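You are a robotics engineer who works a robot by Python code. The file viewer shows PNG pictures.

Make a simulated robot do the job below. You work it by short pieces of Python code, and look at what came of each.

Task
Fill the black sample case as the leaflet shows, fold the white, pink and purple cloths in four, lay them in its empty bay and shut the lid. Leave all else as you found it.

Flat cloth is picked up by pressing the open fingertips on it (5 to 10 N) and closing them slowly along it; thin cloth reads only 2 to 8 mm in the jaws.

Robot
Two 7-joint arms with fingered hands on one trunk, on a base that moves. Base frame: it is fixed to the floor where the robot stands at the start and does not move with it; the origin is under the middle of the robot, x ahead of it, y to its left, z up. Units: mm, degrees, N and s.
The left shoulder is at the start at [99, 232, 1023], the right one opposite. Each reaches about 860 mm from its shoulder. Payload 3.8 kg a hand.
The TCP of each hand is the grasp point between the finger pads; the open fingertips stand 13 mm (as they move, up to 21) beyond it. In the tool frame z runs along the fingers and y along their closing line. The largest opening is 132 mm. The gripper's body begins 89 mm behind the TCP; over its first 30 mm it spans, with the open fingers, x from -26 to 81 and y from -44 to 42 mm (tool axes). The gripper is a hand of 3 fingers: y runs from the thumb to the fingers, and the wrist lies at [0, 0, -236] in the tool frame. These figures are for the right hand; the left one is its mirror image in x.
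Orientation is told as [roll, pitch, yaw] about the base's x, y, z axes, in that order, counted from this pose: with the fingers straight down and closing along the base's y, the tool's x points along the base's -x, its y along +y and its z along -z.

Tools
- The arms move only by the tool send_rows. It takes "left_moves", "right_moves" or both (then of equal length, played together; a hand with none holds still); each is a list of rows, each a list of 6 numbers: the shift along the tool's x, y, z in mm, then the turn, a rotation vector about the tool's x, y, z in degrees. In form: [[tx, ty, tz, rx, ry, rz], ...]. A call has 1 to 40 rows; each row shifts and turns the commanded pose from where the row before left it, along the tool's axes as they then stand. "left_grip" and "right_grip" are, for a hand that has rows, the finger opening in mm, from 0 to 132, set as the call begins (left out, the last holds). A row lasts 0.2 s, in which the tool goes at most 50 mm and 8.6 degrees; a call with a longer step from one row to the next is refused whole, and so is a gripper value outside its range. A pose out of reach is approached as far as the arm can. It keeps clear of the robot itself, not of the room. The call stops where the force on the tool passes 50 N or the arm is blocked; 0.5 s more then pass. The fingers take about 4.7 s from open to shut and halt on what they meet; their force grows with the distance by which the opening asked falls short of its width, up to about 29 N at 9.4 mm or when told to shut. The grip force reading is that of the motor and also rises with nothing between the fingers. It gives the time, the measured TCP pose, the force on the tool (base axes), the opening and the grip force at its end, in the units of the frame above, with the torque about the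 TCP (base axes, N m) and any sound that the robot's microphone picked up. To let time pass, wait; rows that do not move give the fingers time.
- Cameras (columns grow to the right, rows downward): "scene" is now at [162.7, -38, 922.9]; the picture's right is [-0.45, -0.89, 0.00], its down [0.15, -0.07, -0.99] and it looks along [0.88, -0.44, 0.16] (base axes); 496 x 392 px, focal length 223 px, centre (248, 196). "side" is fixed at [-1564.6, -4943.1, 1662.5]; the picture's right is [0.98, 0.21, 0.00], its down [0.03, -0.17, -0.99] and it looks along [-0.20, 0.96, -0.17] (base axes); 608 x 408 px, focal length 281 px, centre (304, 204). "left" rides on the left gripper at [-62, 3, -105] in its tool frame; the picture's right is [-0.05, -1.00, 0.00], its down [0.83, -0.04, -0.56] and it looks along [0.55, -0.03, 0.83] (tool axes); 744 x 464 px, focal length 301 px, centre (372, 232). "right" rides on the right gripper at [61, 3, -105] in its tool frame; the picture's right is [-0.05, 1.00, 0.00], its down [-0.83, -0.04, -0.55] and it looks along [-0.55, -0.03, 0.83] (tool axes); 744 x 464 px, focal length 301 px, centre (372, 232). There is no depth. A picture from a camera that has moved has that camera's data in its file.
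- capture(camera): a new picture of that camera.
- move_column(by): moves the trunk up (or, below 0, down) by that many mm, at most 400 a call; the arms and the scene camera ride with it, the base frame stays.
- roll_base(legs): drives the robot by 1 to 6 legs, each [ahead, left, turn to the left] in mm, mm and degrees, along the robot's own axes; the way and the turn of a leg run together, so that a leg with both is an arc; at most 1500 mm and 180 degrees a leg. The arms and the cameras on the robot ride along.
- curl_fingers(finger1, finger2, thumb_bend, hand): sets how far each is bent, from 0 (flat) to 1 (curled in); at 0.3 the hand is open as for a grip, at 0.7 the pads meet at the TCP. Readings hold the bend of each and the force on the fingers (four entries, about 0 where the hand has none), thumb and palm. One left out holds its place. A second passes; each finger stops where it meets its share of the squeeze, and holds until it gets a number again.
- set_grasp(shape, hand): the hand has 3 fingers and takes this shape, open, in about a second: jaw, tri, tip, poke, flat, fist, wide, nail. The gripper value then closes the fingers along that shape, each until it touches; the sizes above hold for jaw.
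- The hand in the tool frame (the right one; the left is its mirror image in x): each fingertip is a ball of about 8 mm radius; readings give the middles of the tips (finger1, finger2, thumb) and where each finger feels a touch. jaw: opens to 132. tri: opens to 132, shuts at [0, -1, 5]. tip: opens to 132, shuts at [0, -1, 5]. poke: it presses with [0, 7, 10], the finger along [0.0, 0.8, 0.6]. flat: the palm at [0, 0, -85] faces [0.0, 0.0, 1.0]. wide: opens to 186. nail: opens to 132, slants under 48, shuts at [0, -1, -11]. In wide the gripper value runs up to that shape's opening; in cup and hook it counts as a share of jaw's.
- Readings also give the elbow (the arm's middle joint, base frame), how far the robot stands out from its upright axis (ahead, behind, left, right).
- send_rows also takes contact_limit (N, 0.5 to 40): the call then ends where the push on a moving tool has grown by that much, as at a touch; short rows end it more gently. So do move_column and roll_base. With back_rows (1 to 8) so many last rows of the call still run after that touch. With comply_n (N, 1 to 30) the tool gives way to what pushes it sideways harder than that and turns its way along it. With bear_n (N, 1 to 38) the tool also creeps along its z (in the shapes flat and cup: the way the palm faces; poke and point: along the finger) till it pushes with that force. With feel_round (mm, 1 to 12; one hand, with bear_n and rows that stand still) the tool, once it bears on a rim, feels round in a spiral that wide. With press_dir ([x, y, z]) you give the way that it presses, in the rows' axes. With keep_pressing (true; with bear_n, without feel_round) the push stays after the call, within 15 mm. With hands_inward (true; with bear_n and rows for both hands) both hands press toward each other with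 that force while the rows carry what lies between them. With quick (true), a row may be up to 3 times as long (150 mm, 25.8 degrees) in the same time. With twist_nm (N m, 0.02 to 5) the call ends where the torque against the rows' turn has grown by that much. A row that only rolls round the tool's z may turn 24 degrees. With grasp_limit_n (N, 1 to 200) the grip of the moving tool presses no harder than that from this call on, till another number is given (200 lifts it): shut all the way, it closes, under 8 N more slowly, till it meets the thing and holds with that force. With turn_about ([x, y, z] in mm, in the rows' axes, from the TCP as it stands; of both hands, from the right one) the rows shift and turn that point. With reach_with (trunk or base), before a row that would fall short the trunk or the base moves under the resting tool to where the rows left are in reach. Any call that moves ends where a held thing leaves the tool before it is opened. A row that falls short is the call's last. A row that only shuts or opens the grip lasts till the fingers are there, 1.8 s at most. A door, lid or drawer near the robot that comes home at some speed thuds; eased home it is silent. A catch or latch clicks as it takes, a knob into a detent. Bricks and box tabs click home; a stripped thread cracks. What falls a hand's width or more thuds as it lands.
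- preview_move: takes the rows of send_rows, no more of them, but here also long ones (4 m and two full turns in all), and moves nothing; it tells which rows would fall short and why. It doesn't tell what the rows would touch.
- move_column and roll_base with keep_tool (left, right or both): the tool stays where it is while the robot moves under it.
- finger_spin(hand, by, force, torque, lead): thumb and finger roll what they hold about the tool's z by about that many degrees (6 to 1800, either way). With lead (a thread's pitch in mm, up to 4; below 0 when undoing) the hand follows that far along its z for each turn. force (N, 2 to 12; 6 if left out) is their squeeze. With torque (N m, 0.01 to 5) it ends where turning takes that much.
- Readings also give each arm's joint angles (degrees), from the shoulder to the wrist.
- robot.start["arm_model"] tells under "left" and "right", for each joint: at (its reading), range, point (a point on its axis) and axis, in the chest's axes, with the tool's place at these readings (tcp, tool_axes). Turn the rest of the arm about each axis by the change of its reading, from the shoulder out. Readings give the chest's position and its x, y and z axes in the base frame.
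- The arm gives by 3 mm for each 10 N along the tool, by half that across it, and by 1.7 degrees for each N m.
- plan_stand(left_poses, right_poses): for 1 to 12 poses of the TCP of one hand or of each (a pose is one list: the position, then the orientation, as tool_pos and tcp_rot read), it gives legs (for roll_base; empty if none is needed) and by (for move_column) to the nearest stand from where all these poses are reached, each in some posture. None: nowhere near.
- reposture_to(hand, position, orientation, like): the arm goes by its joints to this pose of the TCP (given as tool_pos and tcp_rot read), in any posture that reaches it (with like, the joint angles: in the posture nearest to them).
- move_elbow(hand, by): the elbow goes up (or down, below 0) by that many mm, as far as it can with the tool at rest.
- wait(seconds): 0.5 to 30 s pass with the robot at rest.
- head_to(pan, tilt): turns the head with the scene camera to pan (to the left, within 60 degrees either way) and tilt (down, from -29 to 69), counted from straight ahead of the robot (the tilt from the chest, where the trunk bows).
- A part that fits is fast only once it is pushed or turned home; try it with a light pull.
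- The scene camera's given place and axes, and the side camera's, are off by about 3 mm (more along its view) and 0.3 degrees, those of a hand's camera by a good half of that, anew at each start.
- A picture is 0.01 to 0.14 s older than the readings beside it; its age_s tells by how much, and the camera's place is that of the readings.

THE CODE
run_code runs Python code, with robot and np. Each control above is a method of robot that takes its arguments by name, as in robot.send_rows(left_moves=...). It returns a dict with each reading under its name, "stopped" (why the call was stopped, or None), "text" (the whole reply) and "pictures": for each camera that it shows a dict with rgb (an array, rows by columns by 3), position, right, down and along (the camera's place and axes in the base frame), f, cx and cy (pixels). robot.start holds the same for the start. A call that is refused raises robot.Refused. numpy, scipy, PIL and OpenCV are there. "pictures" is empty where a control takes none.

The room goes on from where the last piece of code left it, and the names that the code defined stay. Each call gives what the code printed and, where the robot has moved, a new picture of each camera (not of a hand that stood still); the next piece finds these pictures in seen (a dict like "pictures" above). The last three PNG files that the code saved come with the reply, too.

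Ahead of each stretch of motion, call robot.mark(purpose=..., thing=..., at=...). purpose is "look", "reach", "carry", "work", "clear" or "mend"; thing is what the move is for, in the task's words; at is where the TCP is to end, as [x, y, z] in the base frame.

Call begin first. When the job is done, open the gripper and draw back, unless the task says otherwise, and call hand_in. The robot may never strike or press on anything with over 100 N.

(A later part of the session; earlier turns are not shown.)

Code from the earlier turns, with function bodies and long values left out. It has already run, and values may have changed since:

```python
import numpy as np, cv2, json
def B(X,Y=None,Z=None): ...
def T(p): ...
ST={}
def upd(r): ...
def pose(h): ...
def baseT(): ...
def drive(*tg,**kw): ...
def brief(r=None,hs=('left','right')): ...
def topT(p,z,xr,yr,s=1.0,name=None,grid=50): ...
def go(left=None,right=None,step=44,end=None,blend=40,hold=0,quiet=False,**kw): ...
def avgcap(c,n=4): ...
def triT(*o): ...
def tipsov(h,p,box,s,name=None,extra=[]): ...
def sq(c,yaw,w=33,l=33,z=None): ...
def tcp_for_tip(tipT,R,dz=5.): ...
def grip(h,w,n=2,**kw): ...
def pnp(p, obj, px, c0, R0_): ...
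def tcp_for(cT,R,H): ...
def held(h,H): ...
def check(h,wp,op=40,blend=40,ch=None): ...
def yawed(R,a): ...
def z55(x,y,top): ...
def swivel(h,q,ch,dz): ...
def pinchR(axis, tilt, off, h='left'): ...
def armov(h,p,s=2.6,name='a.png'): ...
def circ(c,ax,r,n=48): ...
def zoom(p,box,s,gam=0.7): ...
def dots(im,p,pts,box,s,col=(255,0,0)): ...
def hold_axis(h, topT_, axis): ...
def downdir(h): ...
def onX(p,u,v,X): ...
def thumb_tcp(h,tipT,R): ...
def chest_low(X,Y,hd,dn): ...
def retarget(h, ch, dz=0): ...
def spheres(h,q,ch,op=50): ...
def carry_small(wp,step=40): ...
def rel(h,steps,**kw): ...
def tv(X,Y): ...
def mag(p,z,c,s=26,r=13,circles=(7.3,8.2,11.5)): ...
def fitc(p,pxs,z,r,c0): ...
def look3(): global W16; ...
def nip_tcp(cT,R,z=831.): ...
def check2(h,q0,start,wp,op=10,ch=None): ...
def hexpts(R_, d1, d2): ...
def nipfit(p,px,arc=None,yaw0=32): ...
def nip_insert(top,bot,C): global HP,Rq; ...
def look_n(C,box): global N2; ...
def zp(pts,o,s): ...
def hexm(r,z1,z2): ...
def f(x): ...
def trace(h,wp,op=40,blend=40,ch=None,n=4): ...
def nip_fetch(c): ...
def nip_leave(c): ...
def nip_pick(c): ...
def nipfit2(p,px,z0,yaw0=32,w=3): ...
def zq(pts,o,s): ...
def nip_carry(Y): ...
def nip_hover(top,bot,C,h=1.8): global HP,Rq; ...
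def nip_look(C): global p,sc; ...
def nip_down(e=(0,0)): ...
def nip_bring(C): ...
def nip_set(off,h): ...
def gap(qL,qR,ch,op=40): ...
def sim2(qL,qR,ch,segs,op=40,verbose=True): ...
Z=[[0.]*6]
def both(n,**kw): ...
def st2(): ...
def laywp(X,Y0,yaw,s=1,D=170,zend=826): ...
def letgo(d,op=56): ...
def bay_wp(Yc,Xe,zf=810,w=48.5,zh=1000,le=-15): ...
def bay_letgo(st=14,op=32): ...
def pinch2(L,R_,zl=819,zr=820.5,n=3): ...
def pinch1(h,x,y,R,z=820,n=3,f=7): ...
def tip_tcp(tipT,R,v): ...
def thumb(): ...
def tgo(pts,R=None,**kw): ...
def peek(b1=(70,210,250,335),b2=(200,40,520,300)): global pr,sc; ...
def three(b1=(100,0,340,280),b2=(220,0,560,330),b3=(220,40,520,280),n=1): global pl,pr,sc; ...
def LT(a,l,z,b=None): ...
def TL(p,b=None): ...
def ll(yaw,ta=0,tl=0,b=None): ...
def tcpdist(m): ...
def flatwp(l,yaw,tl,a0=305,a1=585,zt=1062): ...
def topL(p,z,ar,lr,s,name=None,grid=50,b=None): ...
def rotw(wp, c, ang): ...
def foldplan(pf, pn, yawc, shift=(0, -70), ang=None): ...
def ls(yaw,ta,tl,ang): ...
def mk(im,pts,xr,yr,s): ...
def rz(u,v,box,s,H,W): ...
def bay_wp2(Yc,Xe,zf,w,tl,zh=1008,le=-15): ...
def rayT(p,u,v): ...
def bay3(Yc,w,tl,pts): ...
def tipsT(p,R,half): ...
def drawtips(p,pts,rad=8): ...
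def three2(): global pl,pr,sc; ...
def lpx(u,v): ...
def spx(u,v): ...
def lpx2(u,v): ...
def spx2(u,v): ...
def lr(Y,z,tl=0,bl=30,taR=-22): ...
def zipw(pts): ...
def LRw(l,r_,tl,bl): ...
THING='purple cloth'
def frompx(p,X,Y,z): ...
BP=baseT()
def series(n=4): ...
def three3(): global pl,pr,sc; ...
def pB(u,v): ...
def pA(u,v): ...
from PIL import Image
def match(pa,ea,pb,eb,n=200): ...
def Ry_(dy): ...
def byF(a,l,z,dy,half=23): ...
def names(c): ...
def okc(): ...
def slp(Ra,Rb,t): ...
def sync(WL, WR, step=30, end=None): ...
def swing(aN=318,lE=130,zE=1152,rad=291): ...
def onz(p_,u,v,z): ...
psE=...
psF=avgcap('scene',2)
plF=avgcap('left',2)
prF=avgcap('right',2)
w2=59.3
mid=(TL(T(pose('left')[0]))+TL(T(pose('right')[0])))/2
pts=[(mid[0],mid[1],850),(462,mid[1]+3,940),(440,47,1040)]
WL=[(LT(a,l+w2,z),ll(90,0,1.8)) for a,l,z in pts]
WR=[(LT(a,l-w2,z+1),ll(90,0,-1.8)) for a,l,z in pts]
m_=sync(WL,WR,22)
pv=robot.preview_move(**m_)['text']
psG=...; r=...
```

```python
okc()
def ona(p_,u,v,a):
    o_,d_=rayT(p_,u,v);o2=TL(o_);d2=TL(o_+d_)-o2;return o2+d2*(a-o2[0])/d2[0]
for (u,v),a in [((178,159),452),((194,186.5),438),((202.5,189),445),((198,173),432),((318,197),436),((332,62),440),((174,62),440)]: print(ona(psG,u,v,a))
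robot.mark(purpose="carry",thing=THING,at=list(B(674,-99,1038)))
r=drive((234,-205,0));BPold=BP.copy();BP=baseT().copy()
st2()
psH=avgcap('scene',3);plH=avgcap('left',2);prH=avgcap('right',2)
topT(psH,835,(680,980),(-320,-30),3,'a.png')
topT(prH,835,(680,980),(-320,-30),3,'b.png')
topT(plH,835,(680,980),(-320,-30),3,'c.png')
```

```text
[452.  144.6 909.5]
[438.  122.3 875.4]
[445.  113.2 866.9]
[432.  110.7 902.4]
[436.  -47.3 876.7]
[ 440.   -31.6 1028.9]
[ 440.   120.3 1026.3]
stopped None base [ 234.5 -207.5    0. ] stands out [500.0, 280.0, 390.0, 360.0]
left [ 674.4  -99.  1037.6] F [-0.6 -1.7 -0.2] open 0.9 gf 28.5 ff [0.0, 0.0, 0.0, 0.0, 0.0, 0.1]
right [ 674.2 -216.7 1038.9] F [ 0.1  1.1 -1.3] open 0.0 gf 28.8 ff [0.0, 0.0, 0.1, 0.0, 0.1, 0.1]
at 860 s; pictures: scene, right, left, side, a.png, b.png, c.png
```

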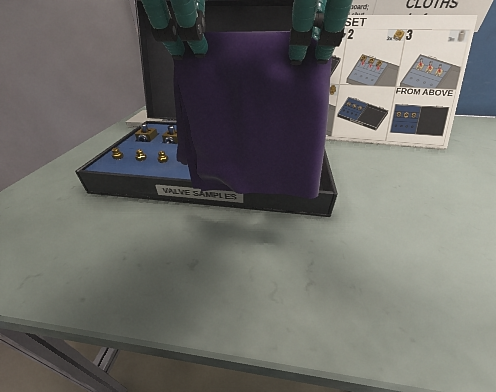

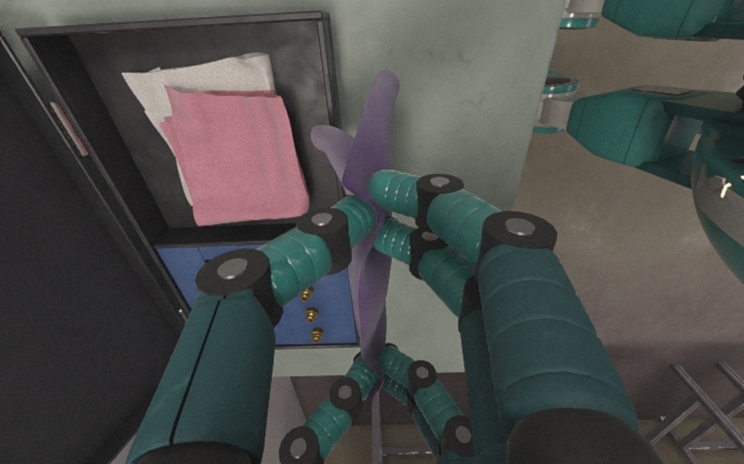

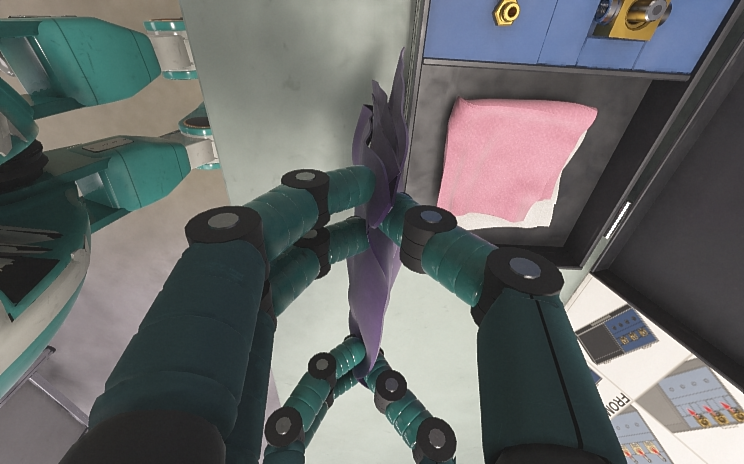

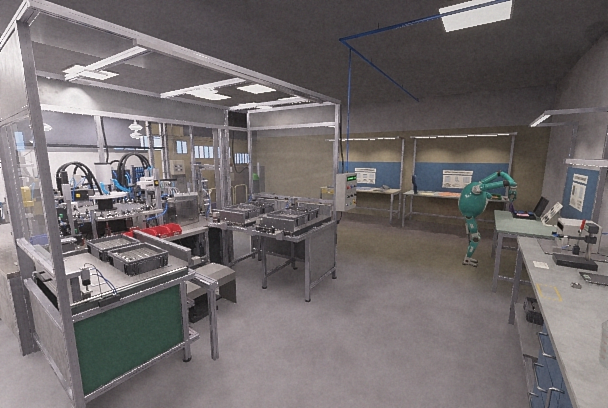

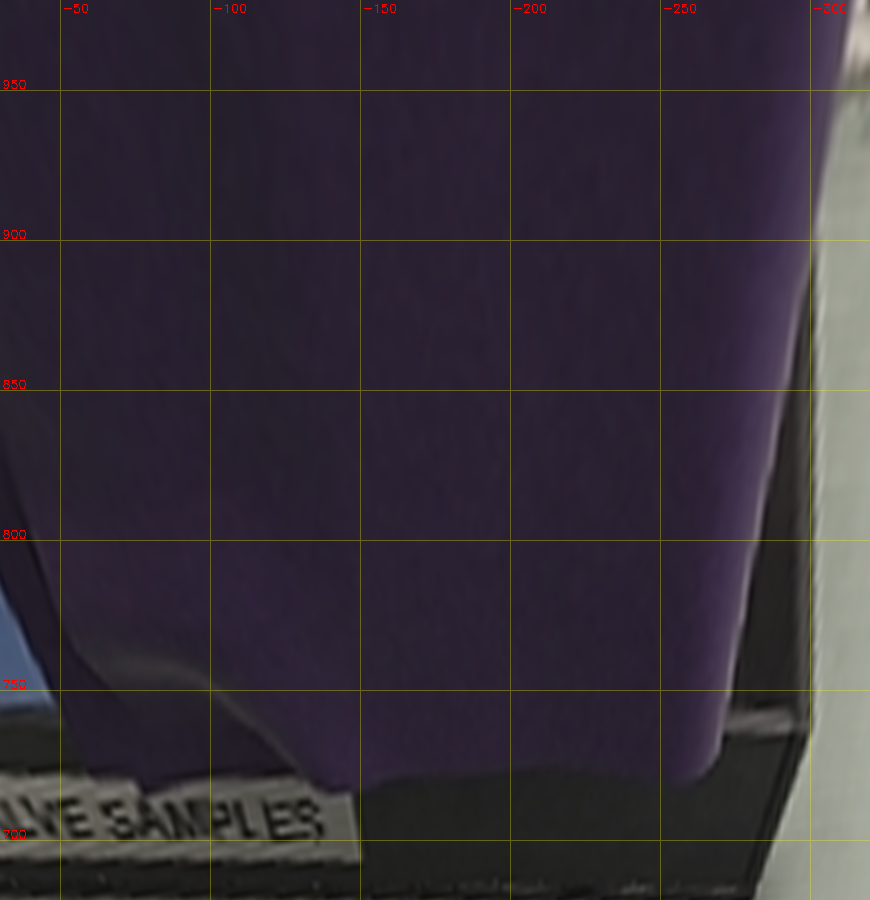

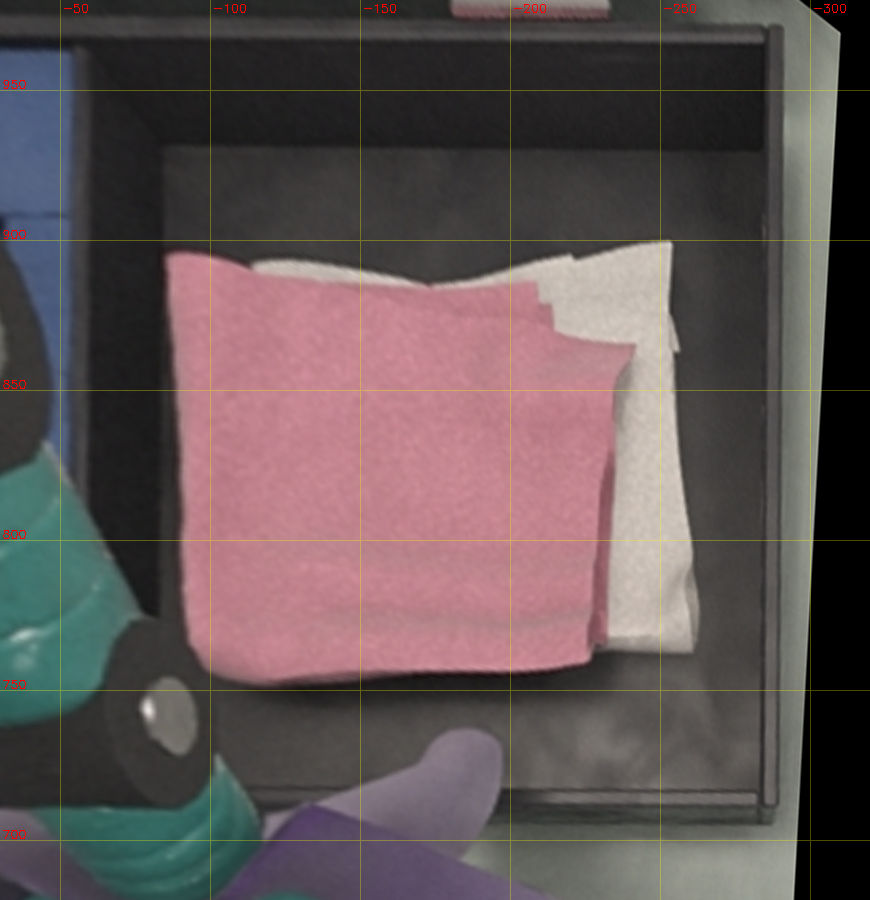

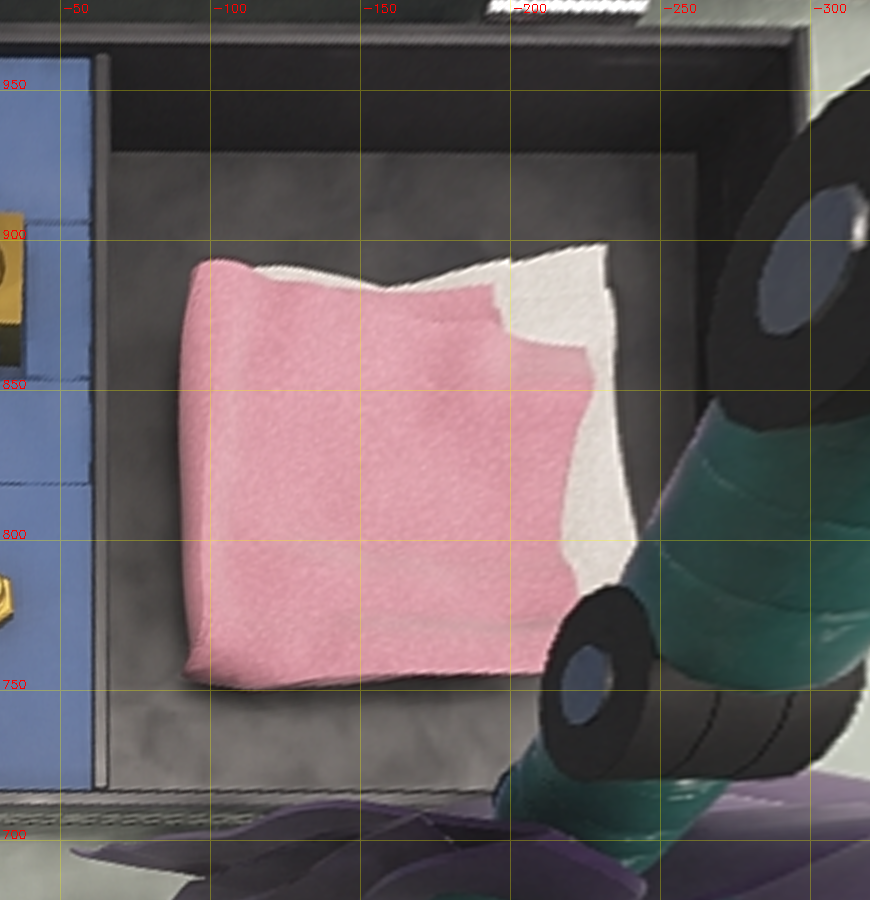

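```python
okc()
psH=avgcap('scene',4);plH=avgcap('left',4);prH=avgcap('right',4)
Image.fromarray(zoom(psH,(160,110,250,210),10,0.45)).save('a.png')
Image.fromarray(zoom(plH,(330,30,440,190),6.5,0.5)).save('b.png')
Image.fromarray(zoom(prH,(290,50,420,200),6.5,0.5)).save('c.png')
for nm,a_,b_ in[('far outer',(psH,178,159),(plH,404,48)),('near inner',(psH,194,186.5),(plH,374,81)),('near outer',(psH,198,173),(plH,365,106)),('near crease',(psH,318,197),(prH,387,72))]:
    print(nm,*triT(a_,b_))
o_,d_=rayT(prH,314,134);print([o_+d_*(z-o_[2])/d_[2] for z in(870,880,890)])
```

```text
far outer [694.5 -53.3 903.1] [3.3, 3.3]
near inner [675.6 -79.  870.9] [2.8, 2.8]
near outer [669.  -91.8 899. ] [2.2, 2.2]
near crease [ 660.3 -249.5  884.2] [1.8, 1.8]
[array([ 727.1, -199.9,  870. ]), array([ 725.1, -202.8,  880. ]), array([ 723.1, -205.8,  890. ])]
at 860 s; pictures: a.png, b.png, c.png
```

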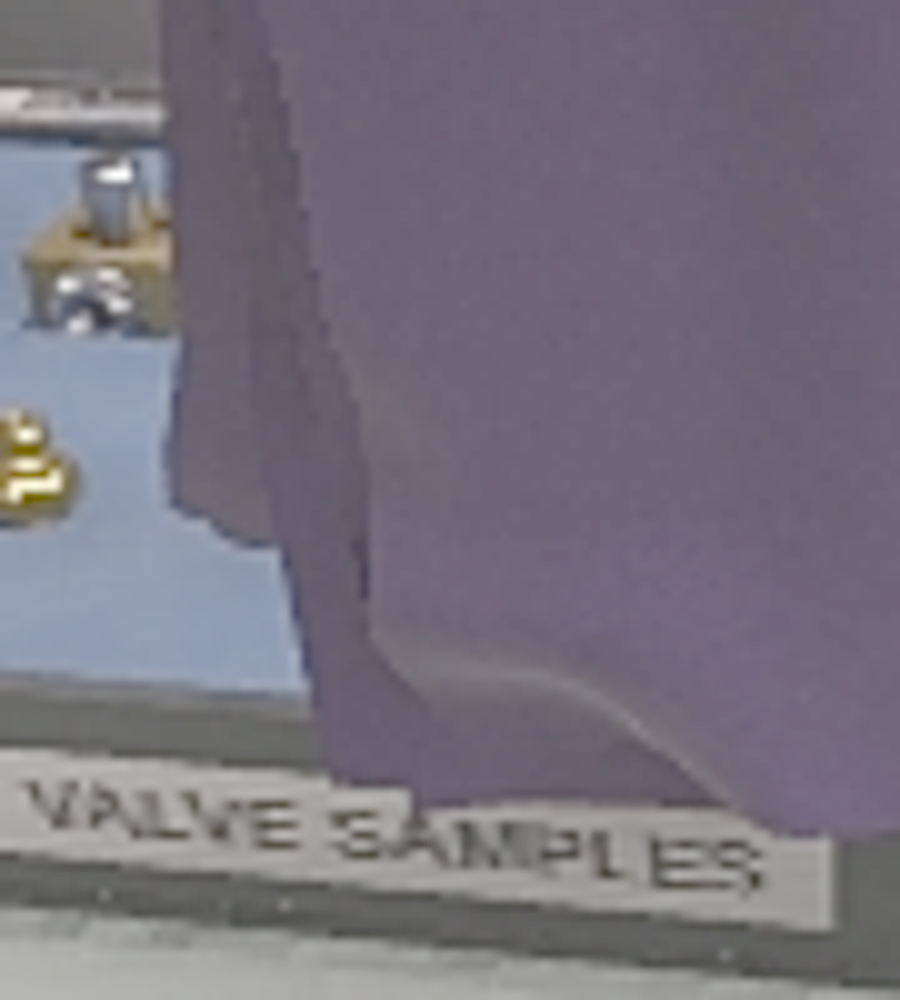

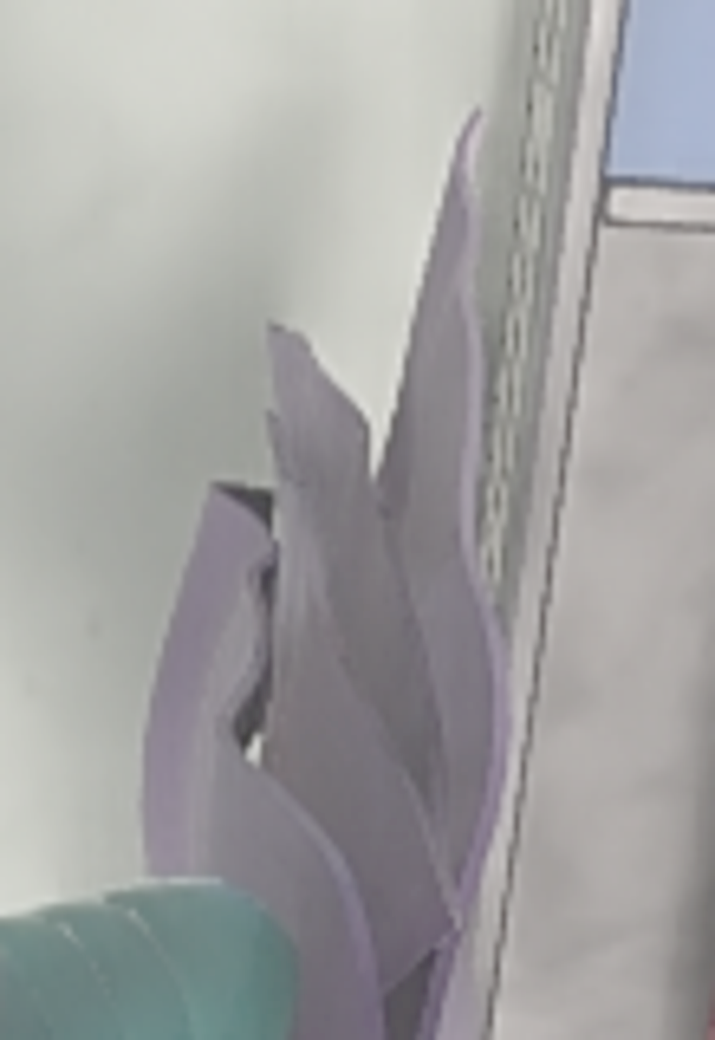

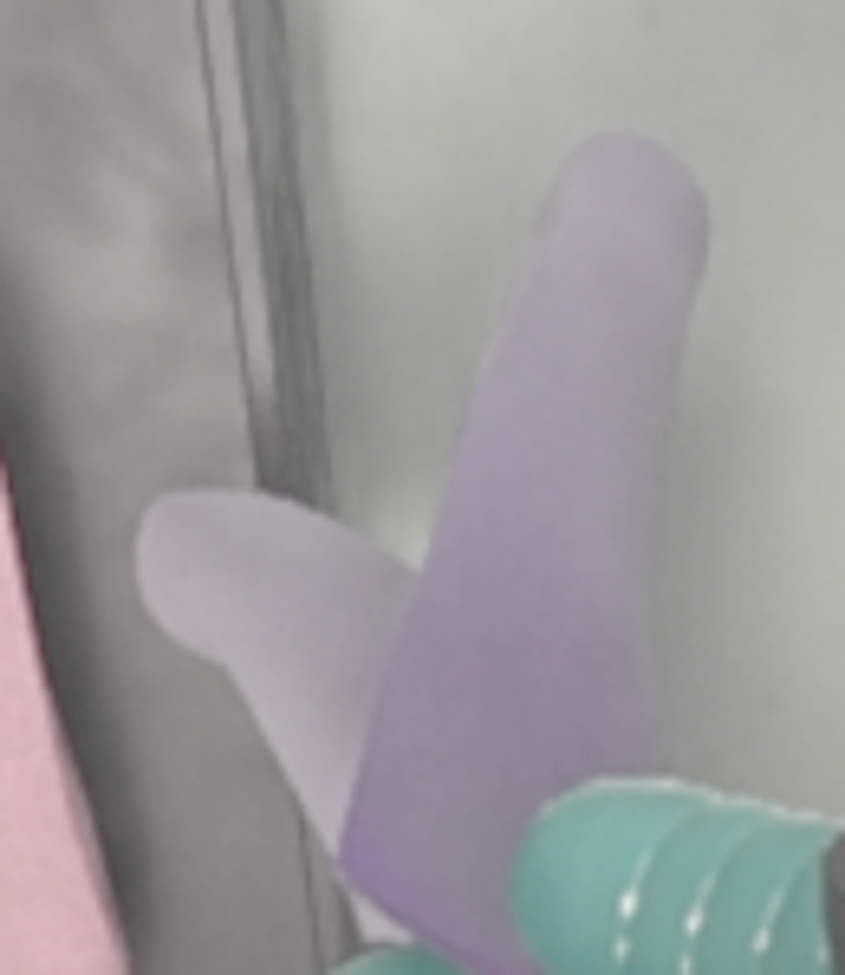

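```python
okc()
Yc=-179.5;w2=58.8
PA=[(770,1048,-9,40),(855,1040,-19,30),(916,1020,-27,0)]
PB=[(908,1000,-27,10),(878,965,-26,20),(835,918,-23,20),(797,883,-19,15),(766,865,-15,0)]
A_=bay3(Yc,w2,1.8,PA);B_=bay3(Yc,w2,1.8,PB)
c1=check('left',A_[0]+B_[0],8);c2=check('right',A_[1]+B_[1],8)
m_=sync(A_[0],A_[1],24);print(tcpdist(m_))
pv=robot.preview_move(**m_)['text'];print(pv[:200])
if pv.startswith('every row') and min(c1,c2)>8:
    robot.mark(purpose="carry",thing=THING,at=list(B(B_[0][-1][0])))
    r=upd(robot.send_rows(left_moves=m_['left_moves']+Z*2,right_moves=m_['right_moves']+Z*2))
    brief(r)
    psI=avgcap('scene',3);plI=avgcap('left',2);prI=avgcap('right',2)
    Image.fromarray(zoom(psI,(140,20,380,240),4,0.5)).save('a.png')
    Image.fromarray(np.hstack([zoom(plI,(120,0,520,400),1.8,0.55),zoom(prI,(220,0,620,400),1.8,0.55)])).save('b.png')
```

```text
check: least (20, 'front', 'fing') at [ 766. -121.  865.] end (20, 'front', 'fing') margin 10 err 0.3 q [ 119.   28. -136.   89.  -69.   29.   70.]
check: least (20, 'front', 'fing') at [ 766. -238.  865.] end (20, 'front', 'fing') margin 33 err 0.3 q [ 96.  33. -98.  84. -99.  60.  76.]
[118, 118, 118, 118, 118, 118, 118, 118, 118, 118, 118, 118]
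every row is in reach
left fingertips at the last pose, as now bent (base frame): [[812.0, -432.0, 1017.0], [803.0, -454.0, 1019.0], [821.0, -448.0, 1026.0]]
right fingertips at the last pose, as now 
t 863.7 stopped None [('left_mean force', [-0.64, -0.74, -0.1]), ('right_mean force', [-0.11, -0.1, -1.24]), ("left joints allow a turn about the tool's z of", [220.0, -140.0]), ("right joints allow a turn about the tool's z of", [120.0, -220.0]), ('stops so far', 1)]
left T [ 916.4 -121.2 1025.1] rpyT [-27.3   2.   89.8] F [-0.7 -1.2  0.1] open 1.2 gf 29.1 ff [0.0, 0.1, 0.1, 0.1, 0.0, 0.0] q [118.3, 29.5, -123.6, 58.3, -60.2, 46.5, 44.4] elb [ 560.    30.5 1320.1]
right T [ 916.5 -238.5 1025.1] rpyT [-27.1  -1.9  90.1] F [-0.   0.3 -1.3] open 0.0 gf 29.2 ff [0.0, 0.0, 0.1, 0.0, 0.1, 0.1] q [104.7, 25.8, -89.4, 50.9, -91.8, 64.9, 50.4] elb [ 577.3 -434.7 1253.9]
at 864 s; pictures: scene, right, left, side, a.png, b.png
```

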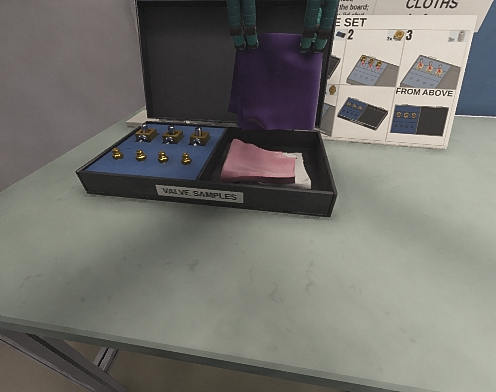

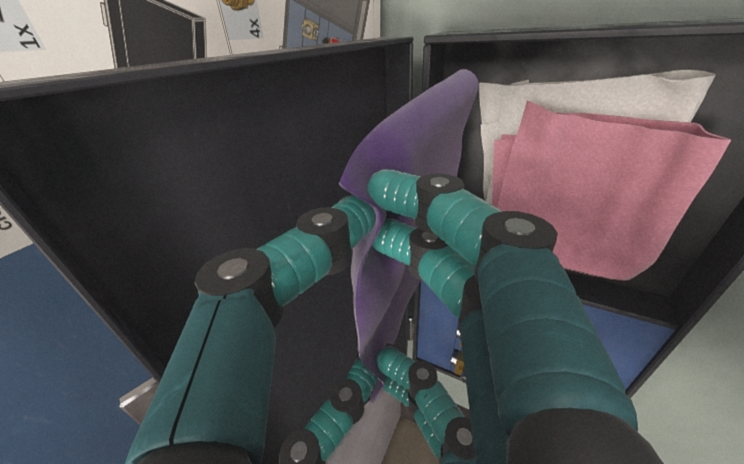

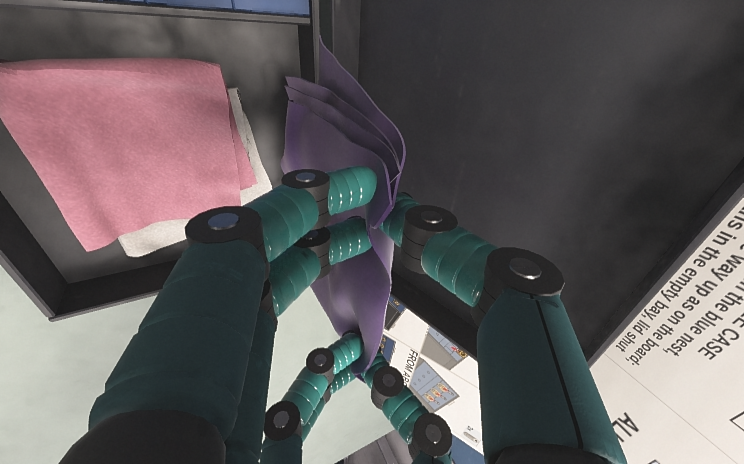

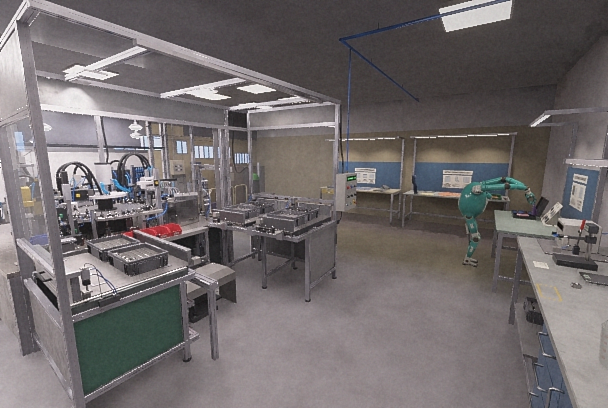

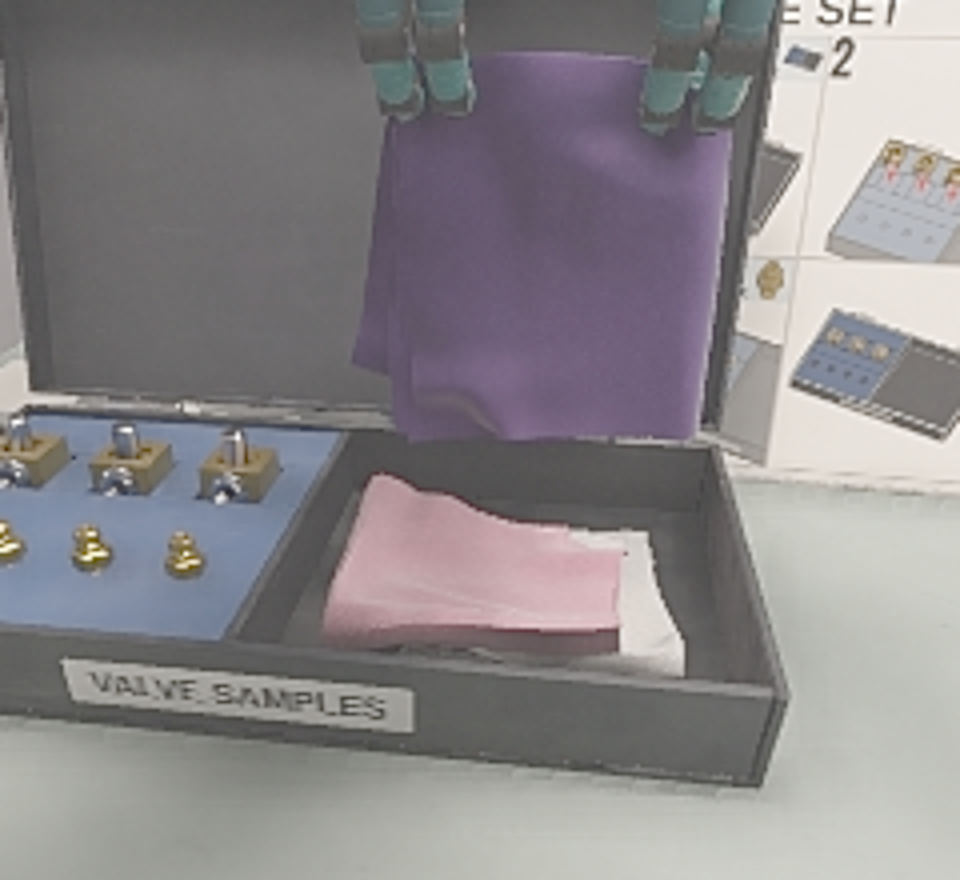

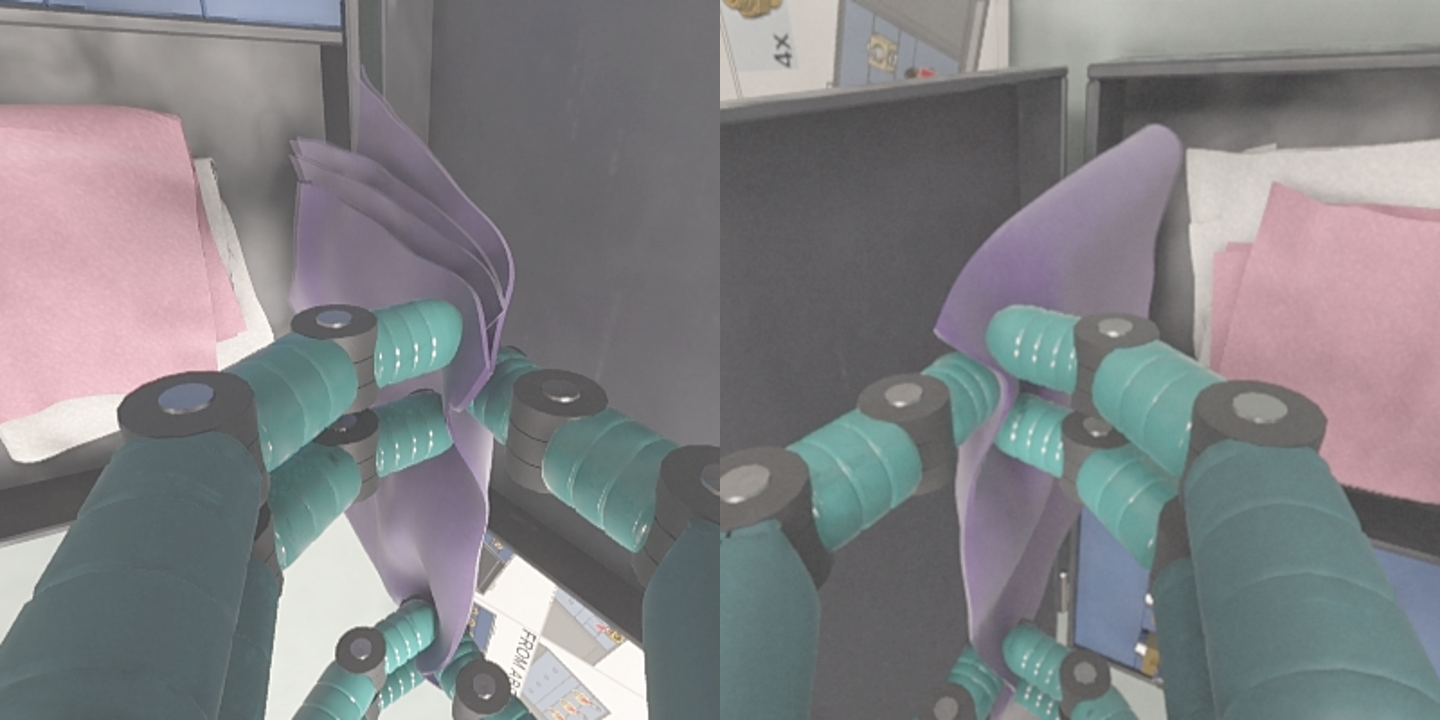

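```python
okc()
for nm,a_,b_ in[('far outer',(psI,228.5,111),(plI,321,36)),('inner',(psI,239,129),(plI,286,78)),('near crease',(psI,313.5,129),(prI,473,73)),('pink far left',(psI,235,139),(plI,220,64))]:
    print(nm,*triT(a_,b_))
```

```text
far outer [943.6 -72.8 895.2] [4.5, 4.5]
inner [ 926.5 -101.   860.7] [3.0, 3.0]
near crease [ 913.  -268.4  876.1] [1.4, 1.4]
pink far left [883.8 -96.  853.9] [6.2, 6.2]
at 864 s; pictures: none, as the robot has not moved
```

```python
okc()
Yc=-180.5
PB=[(912,1004,-27,10),(898,982,-27,10),(868,950,-25,20),(830,912,-22,20),(796,883,-19,15),(768,867,-15,0)]
B_=bay3(Yc,w2,1.8,PB)
c1=check('left',B_[0],8);c2=check('right',B_[1],8)
m_=sync(B_[0],B_[1],16);print(tcpdist(m_))
pv=robot.preview_move(**m_)['text'];print(pv[:100])
if pv.startswith('every row') and min(c1,c2)>8:
    robot.mark(purpose="carry",thing=THING,at=list(B(B_[0][-1][0])))
    r=upd(robot.send_rows(**m_))
    brief(r)
    psJ=avgcap('scene',3);plJ=avgcap('left',2);prJ=avgcap('right',2)
    Image.fromarray(zoom(psJ,(180,70,370,230),5,0.5)).save('a.png')
    topT(plJ,845,(690,980),(-310,-40),3,'b.png')
    topT(prJ,845,(690,980),(-310,-40),3,'c.png')
```

```text
check: least (23, 'front', 'fing') at [ 768. -122.  867.] end (23, 'front', 'fing') margin 11 err 0.3 q [ 118.   28. -136.   88.  -69.   30.   69.]
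check: least (23, 'front', 'fing') at [ 768. -239.  867.] end (23, 'front', 'fing') margin 49 err 0.3 q [ 95.  33. -97.  84. -99.  61.  75.]
[117, 118, 118, 118, 118, 118, 118, 118, 118, 118, 118, 118, 118, 118, 118, 118]
every row is in reach
left fingertips at the last pose, as now bent (base frame): [[671.0, -378.0, 8
t 868.2 stopped None [("left joints allow a turn about the tool's z of", [240.0, -110.0]), ("right joints allow a turn about the tool's z of", [100.0, -240.0]), ('stops so far', 1)]
left T [ 768.8 -121.7  866.7] rpyT [-15.3   1.4  90.3] F [-0.2 -1.7  0.2] open 1.2 gf 29.0 ff [0.0, 0.0, 0.0, 0.0, 0.0, 0.0] q [113.0, 32.9, -126.2, 88.7, -80.5, 37.7, 73.9] elb [ 567.4   58.1 1294. ]
right T [ 769.6 -239.3  866.1] rpyT [-15.2  -1.7  89.8] F [ 0.5  0.8 -1.1] open 0.0 gf 29.1 ff [0.0, 0.1, 0.1, 0.1, 0.0, 0.0] q [96.0, 32.8, -97.6, 83.7, -98.8, 60.1, 75.9] elb [ 579.2 -489.7 1209.9]
at 868 s; pictures: scene, right, left, side, a.png, b.png, c.png
```

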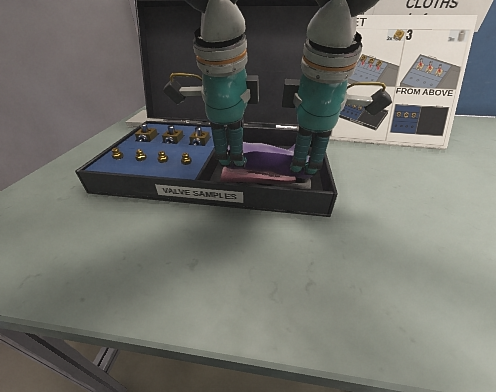

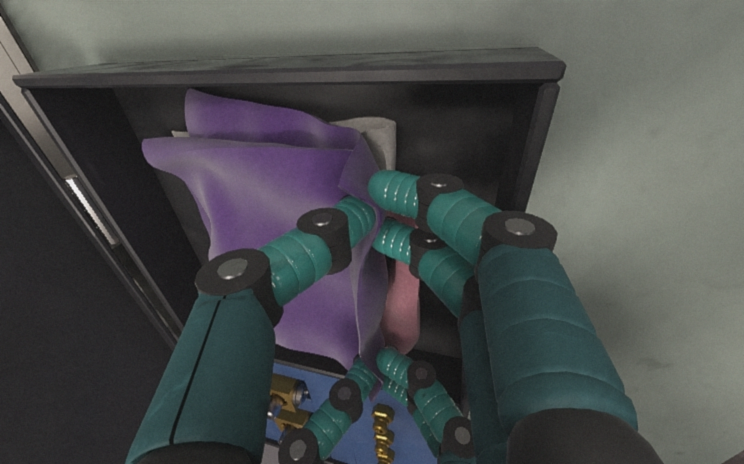

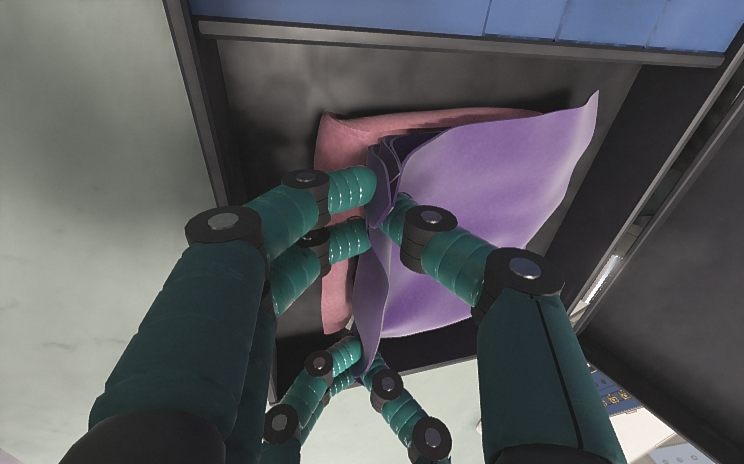

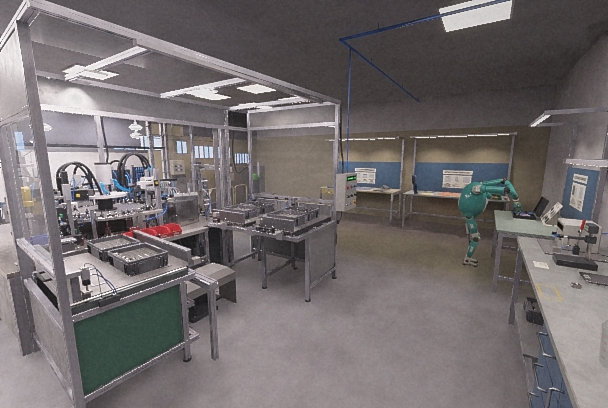

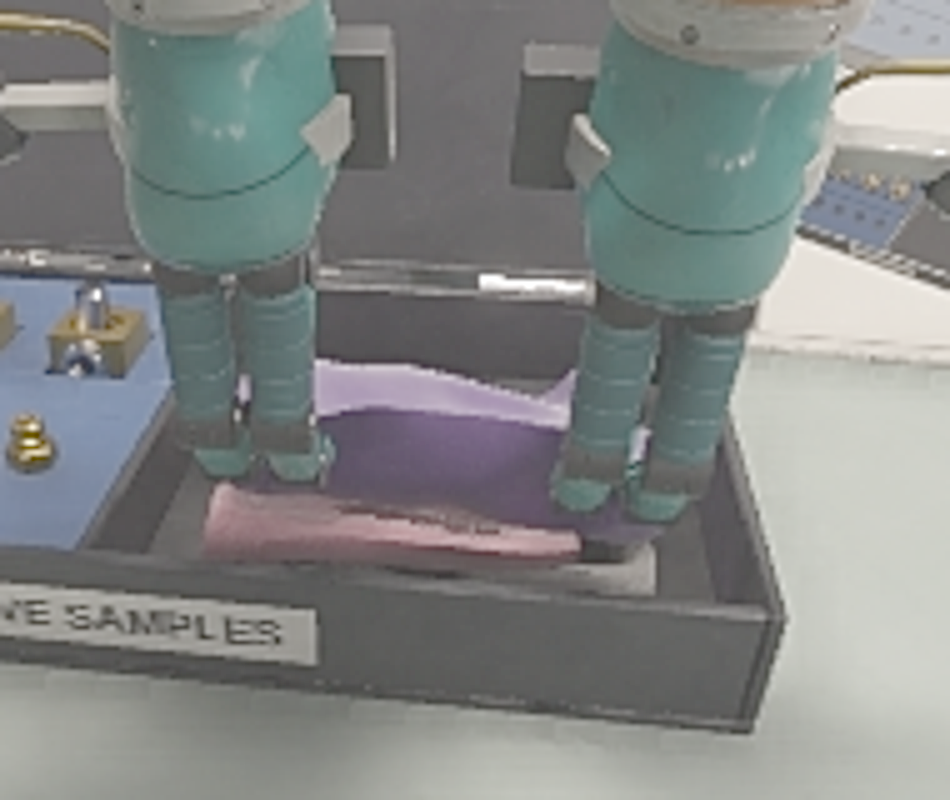

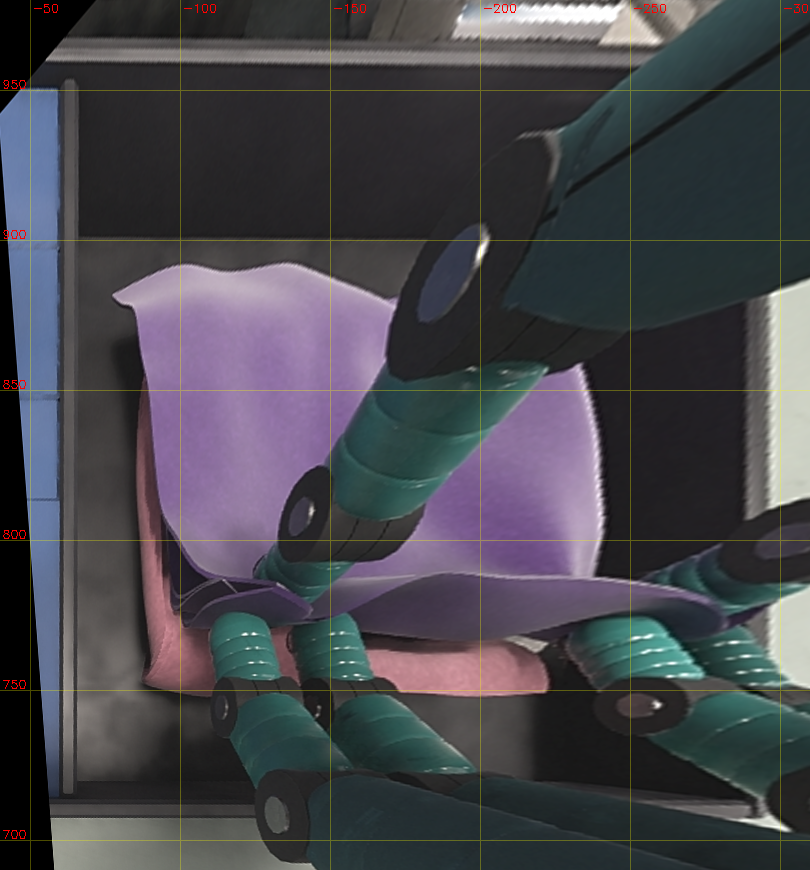

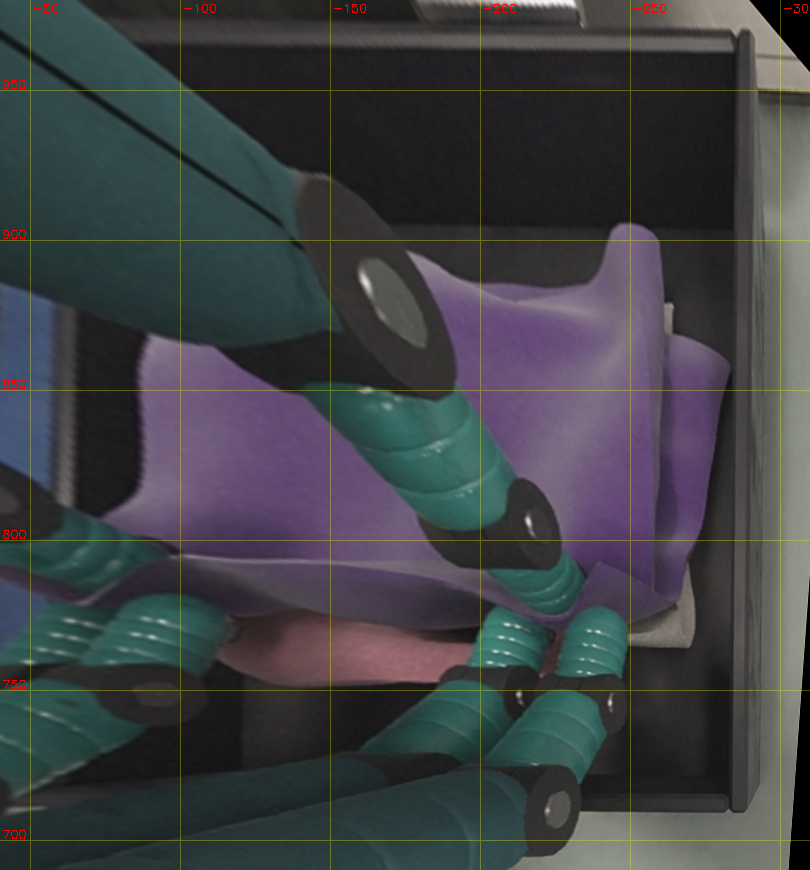

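```python
okc()
B_=bay3(Yc,w2,1.8,[(760,862,-19,0)])
c1=check('left',B_[0],8);c2=check('right',B_[1],8)
for h,w in zip(('left','right'),B_):
    pe=np.array(w[0][0]);check(h,[w[0][:2],(pe+(-7,0,6),w[0][1]),(pe+(-11,0,19),w[0][1])],36)
if min(c1,c2)>6:
    r=go(left=B_[0],right=B_[1],step=6,quiet=True);st2()
    r=bay_letgo(st=11,op=30)
    if r: brief(r)
    psK=avgcap('scene',3);plK=avgcap('left',2);prK=avgcap('right',2)
    Image.fromarray(zoom(psK,(180,70,370,230),5,0.5)).save('a.png')
    topT(plK,845,(690,980),(-310,-40),3,'b.png')
    topT(prK,845,(690,980),(-310,-40),3,'c.png')
```

```text
check: least (12, 'front', 'fing') at [ 760. -122.  862.] end (12, 'front', 'fing') margin 16 err 0.0 q [ 116.   32. -131.   94.  -91.   32.   87.]
check: least (12, 'front', 'fing') at [ 760. -239.  862.] end (12, 'front', 'fing') margin 47 err 0.0 q [  96.   34. -100.   90. -106.   58.   84.]
check: least (7, 'front', 'fing') at [ 763. -122.  863.] end (9, 'front', 'fing') margin 16 err 0.3 q [ 119.   33. -131.   98.  -91.   33.   88.]
check: least (7, 'front', 'fing') at [ 763. -239.  863.] end (9, 'front', 'fing') margin 48 err 0.3 q [  98.   36.  -99.   94. -105.   60.   86.]
left [ 760.3 -121.3  862.1] F [-0.4 -1.5  0.1] open 1.2 gf 29.4 ff [0.0, 0.0, 0.1, 0.1, 0.1, 0.1]
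right [ 759.8 -238.7  861.5] F [ 0.2  0.4 -1. ] open 0.0 gf 28.5 ff [0.0, 0.1, 0.0, 0.0, 0.0, 0.0]
check: least (8, 'front', 'fing') at [ 753. -121.  871.] end (10, 'front', 'fing') margin 20 err 0.2 q [ 116.   36. -127.   98.  -92.   36.   87.]
check: least (7, 'front', 'fing') at [ 752. -239.  870.] end (9, 'front', 'fing') margin 48 err 0.2 q [  98.   36.  -99.   94. -105.   60.   86.]
t 872.8 stopped None [("left joints allow a turn about the tool's z of", [260.0, -80.0]), ("right joints allow a turn about the tool's z of", [90.0, -260.0]), ('stops so far', 1)]
left T [ 747.4 -121.5  882.7] rpyT [-18.6   2.2  90.1] F [-0.3  0.5  0.1] open 31.0 gf 0.0 ff [0.0, 0.1, 0.1, 0.0, 0.0, 0.0] q [116.0, 36.0, -126.3, 98.4, -92.7, 36.7, 87.4] elb [ 559.6   70.1 1314. ]
right T [ 747.7 -238.2  883. ] rpyT [-19.   -1.9  90. ] F [-0.2 -1.2 -1.1] open 31.3 gf 0.1 ff [0.0, 0.0, 0.0, 0.0, 0.0, 0.0] q [98.0, 35.9, -98.3, 93.9, -105.3, 60.6, 85.6] elb [ 576.1 -502.7 1227.1]
at 873 s; pictures: scene, right, left, side, a.png, b.png, c.png
```

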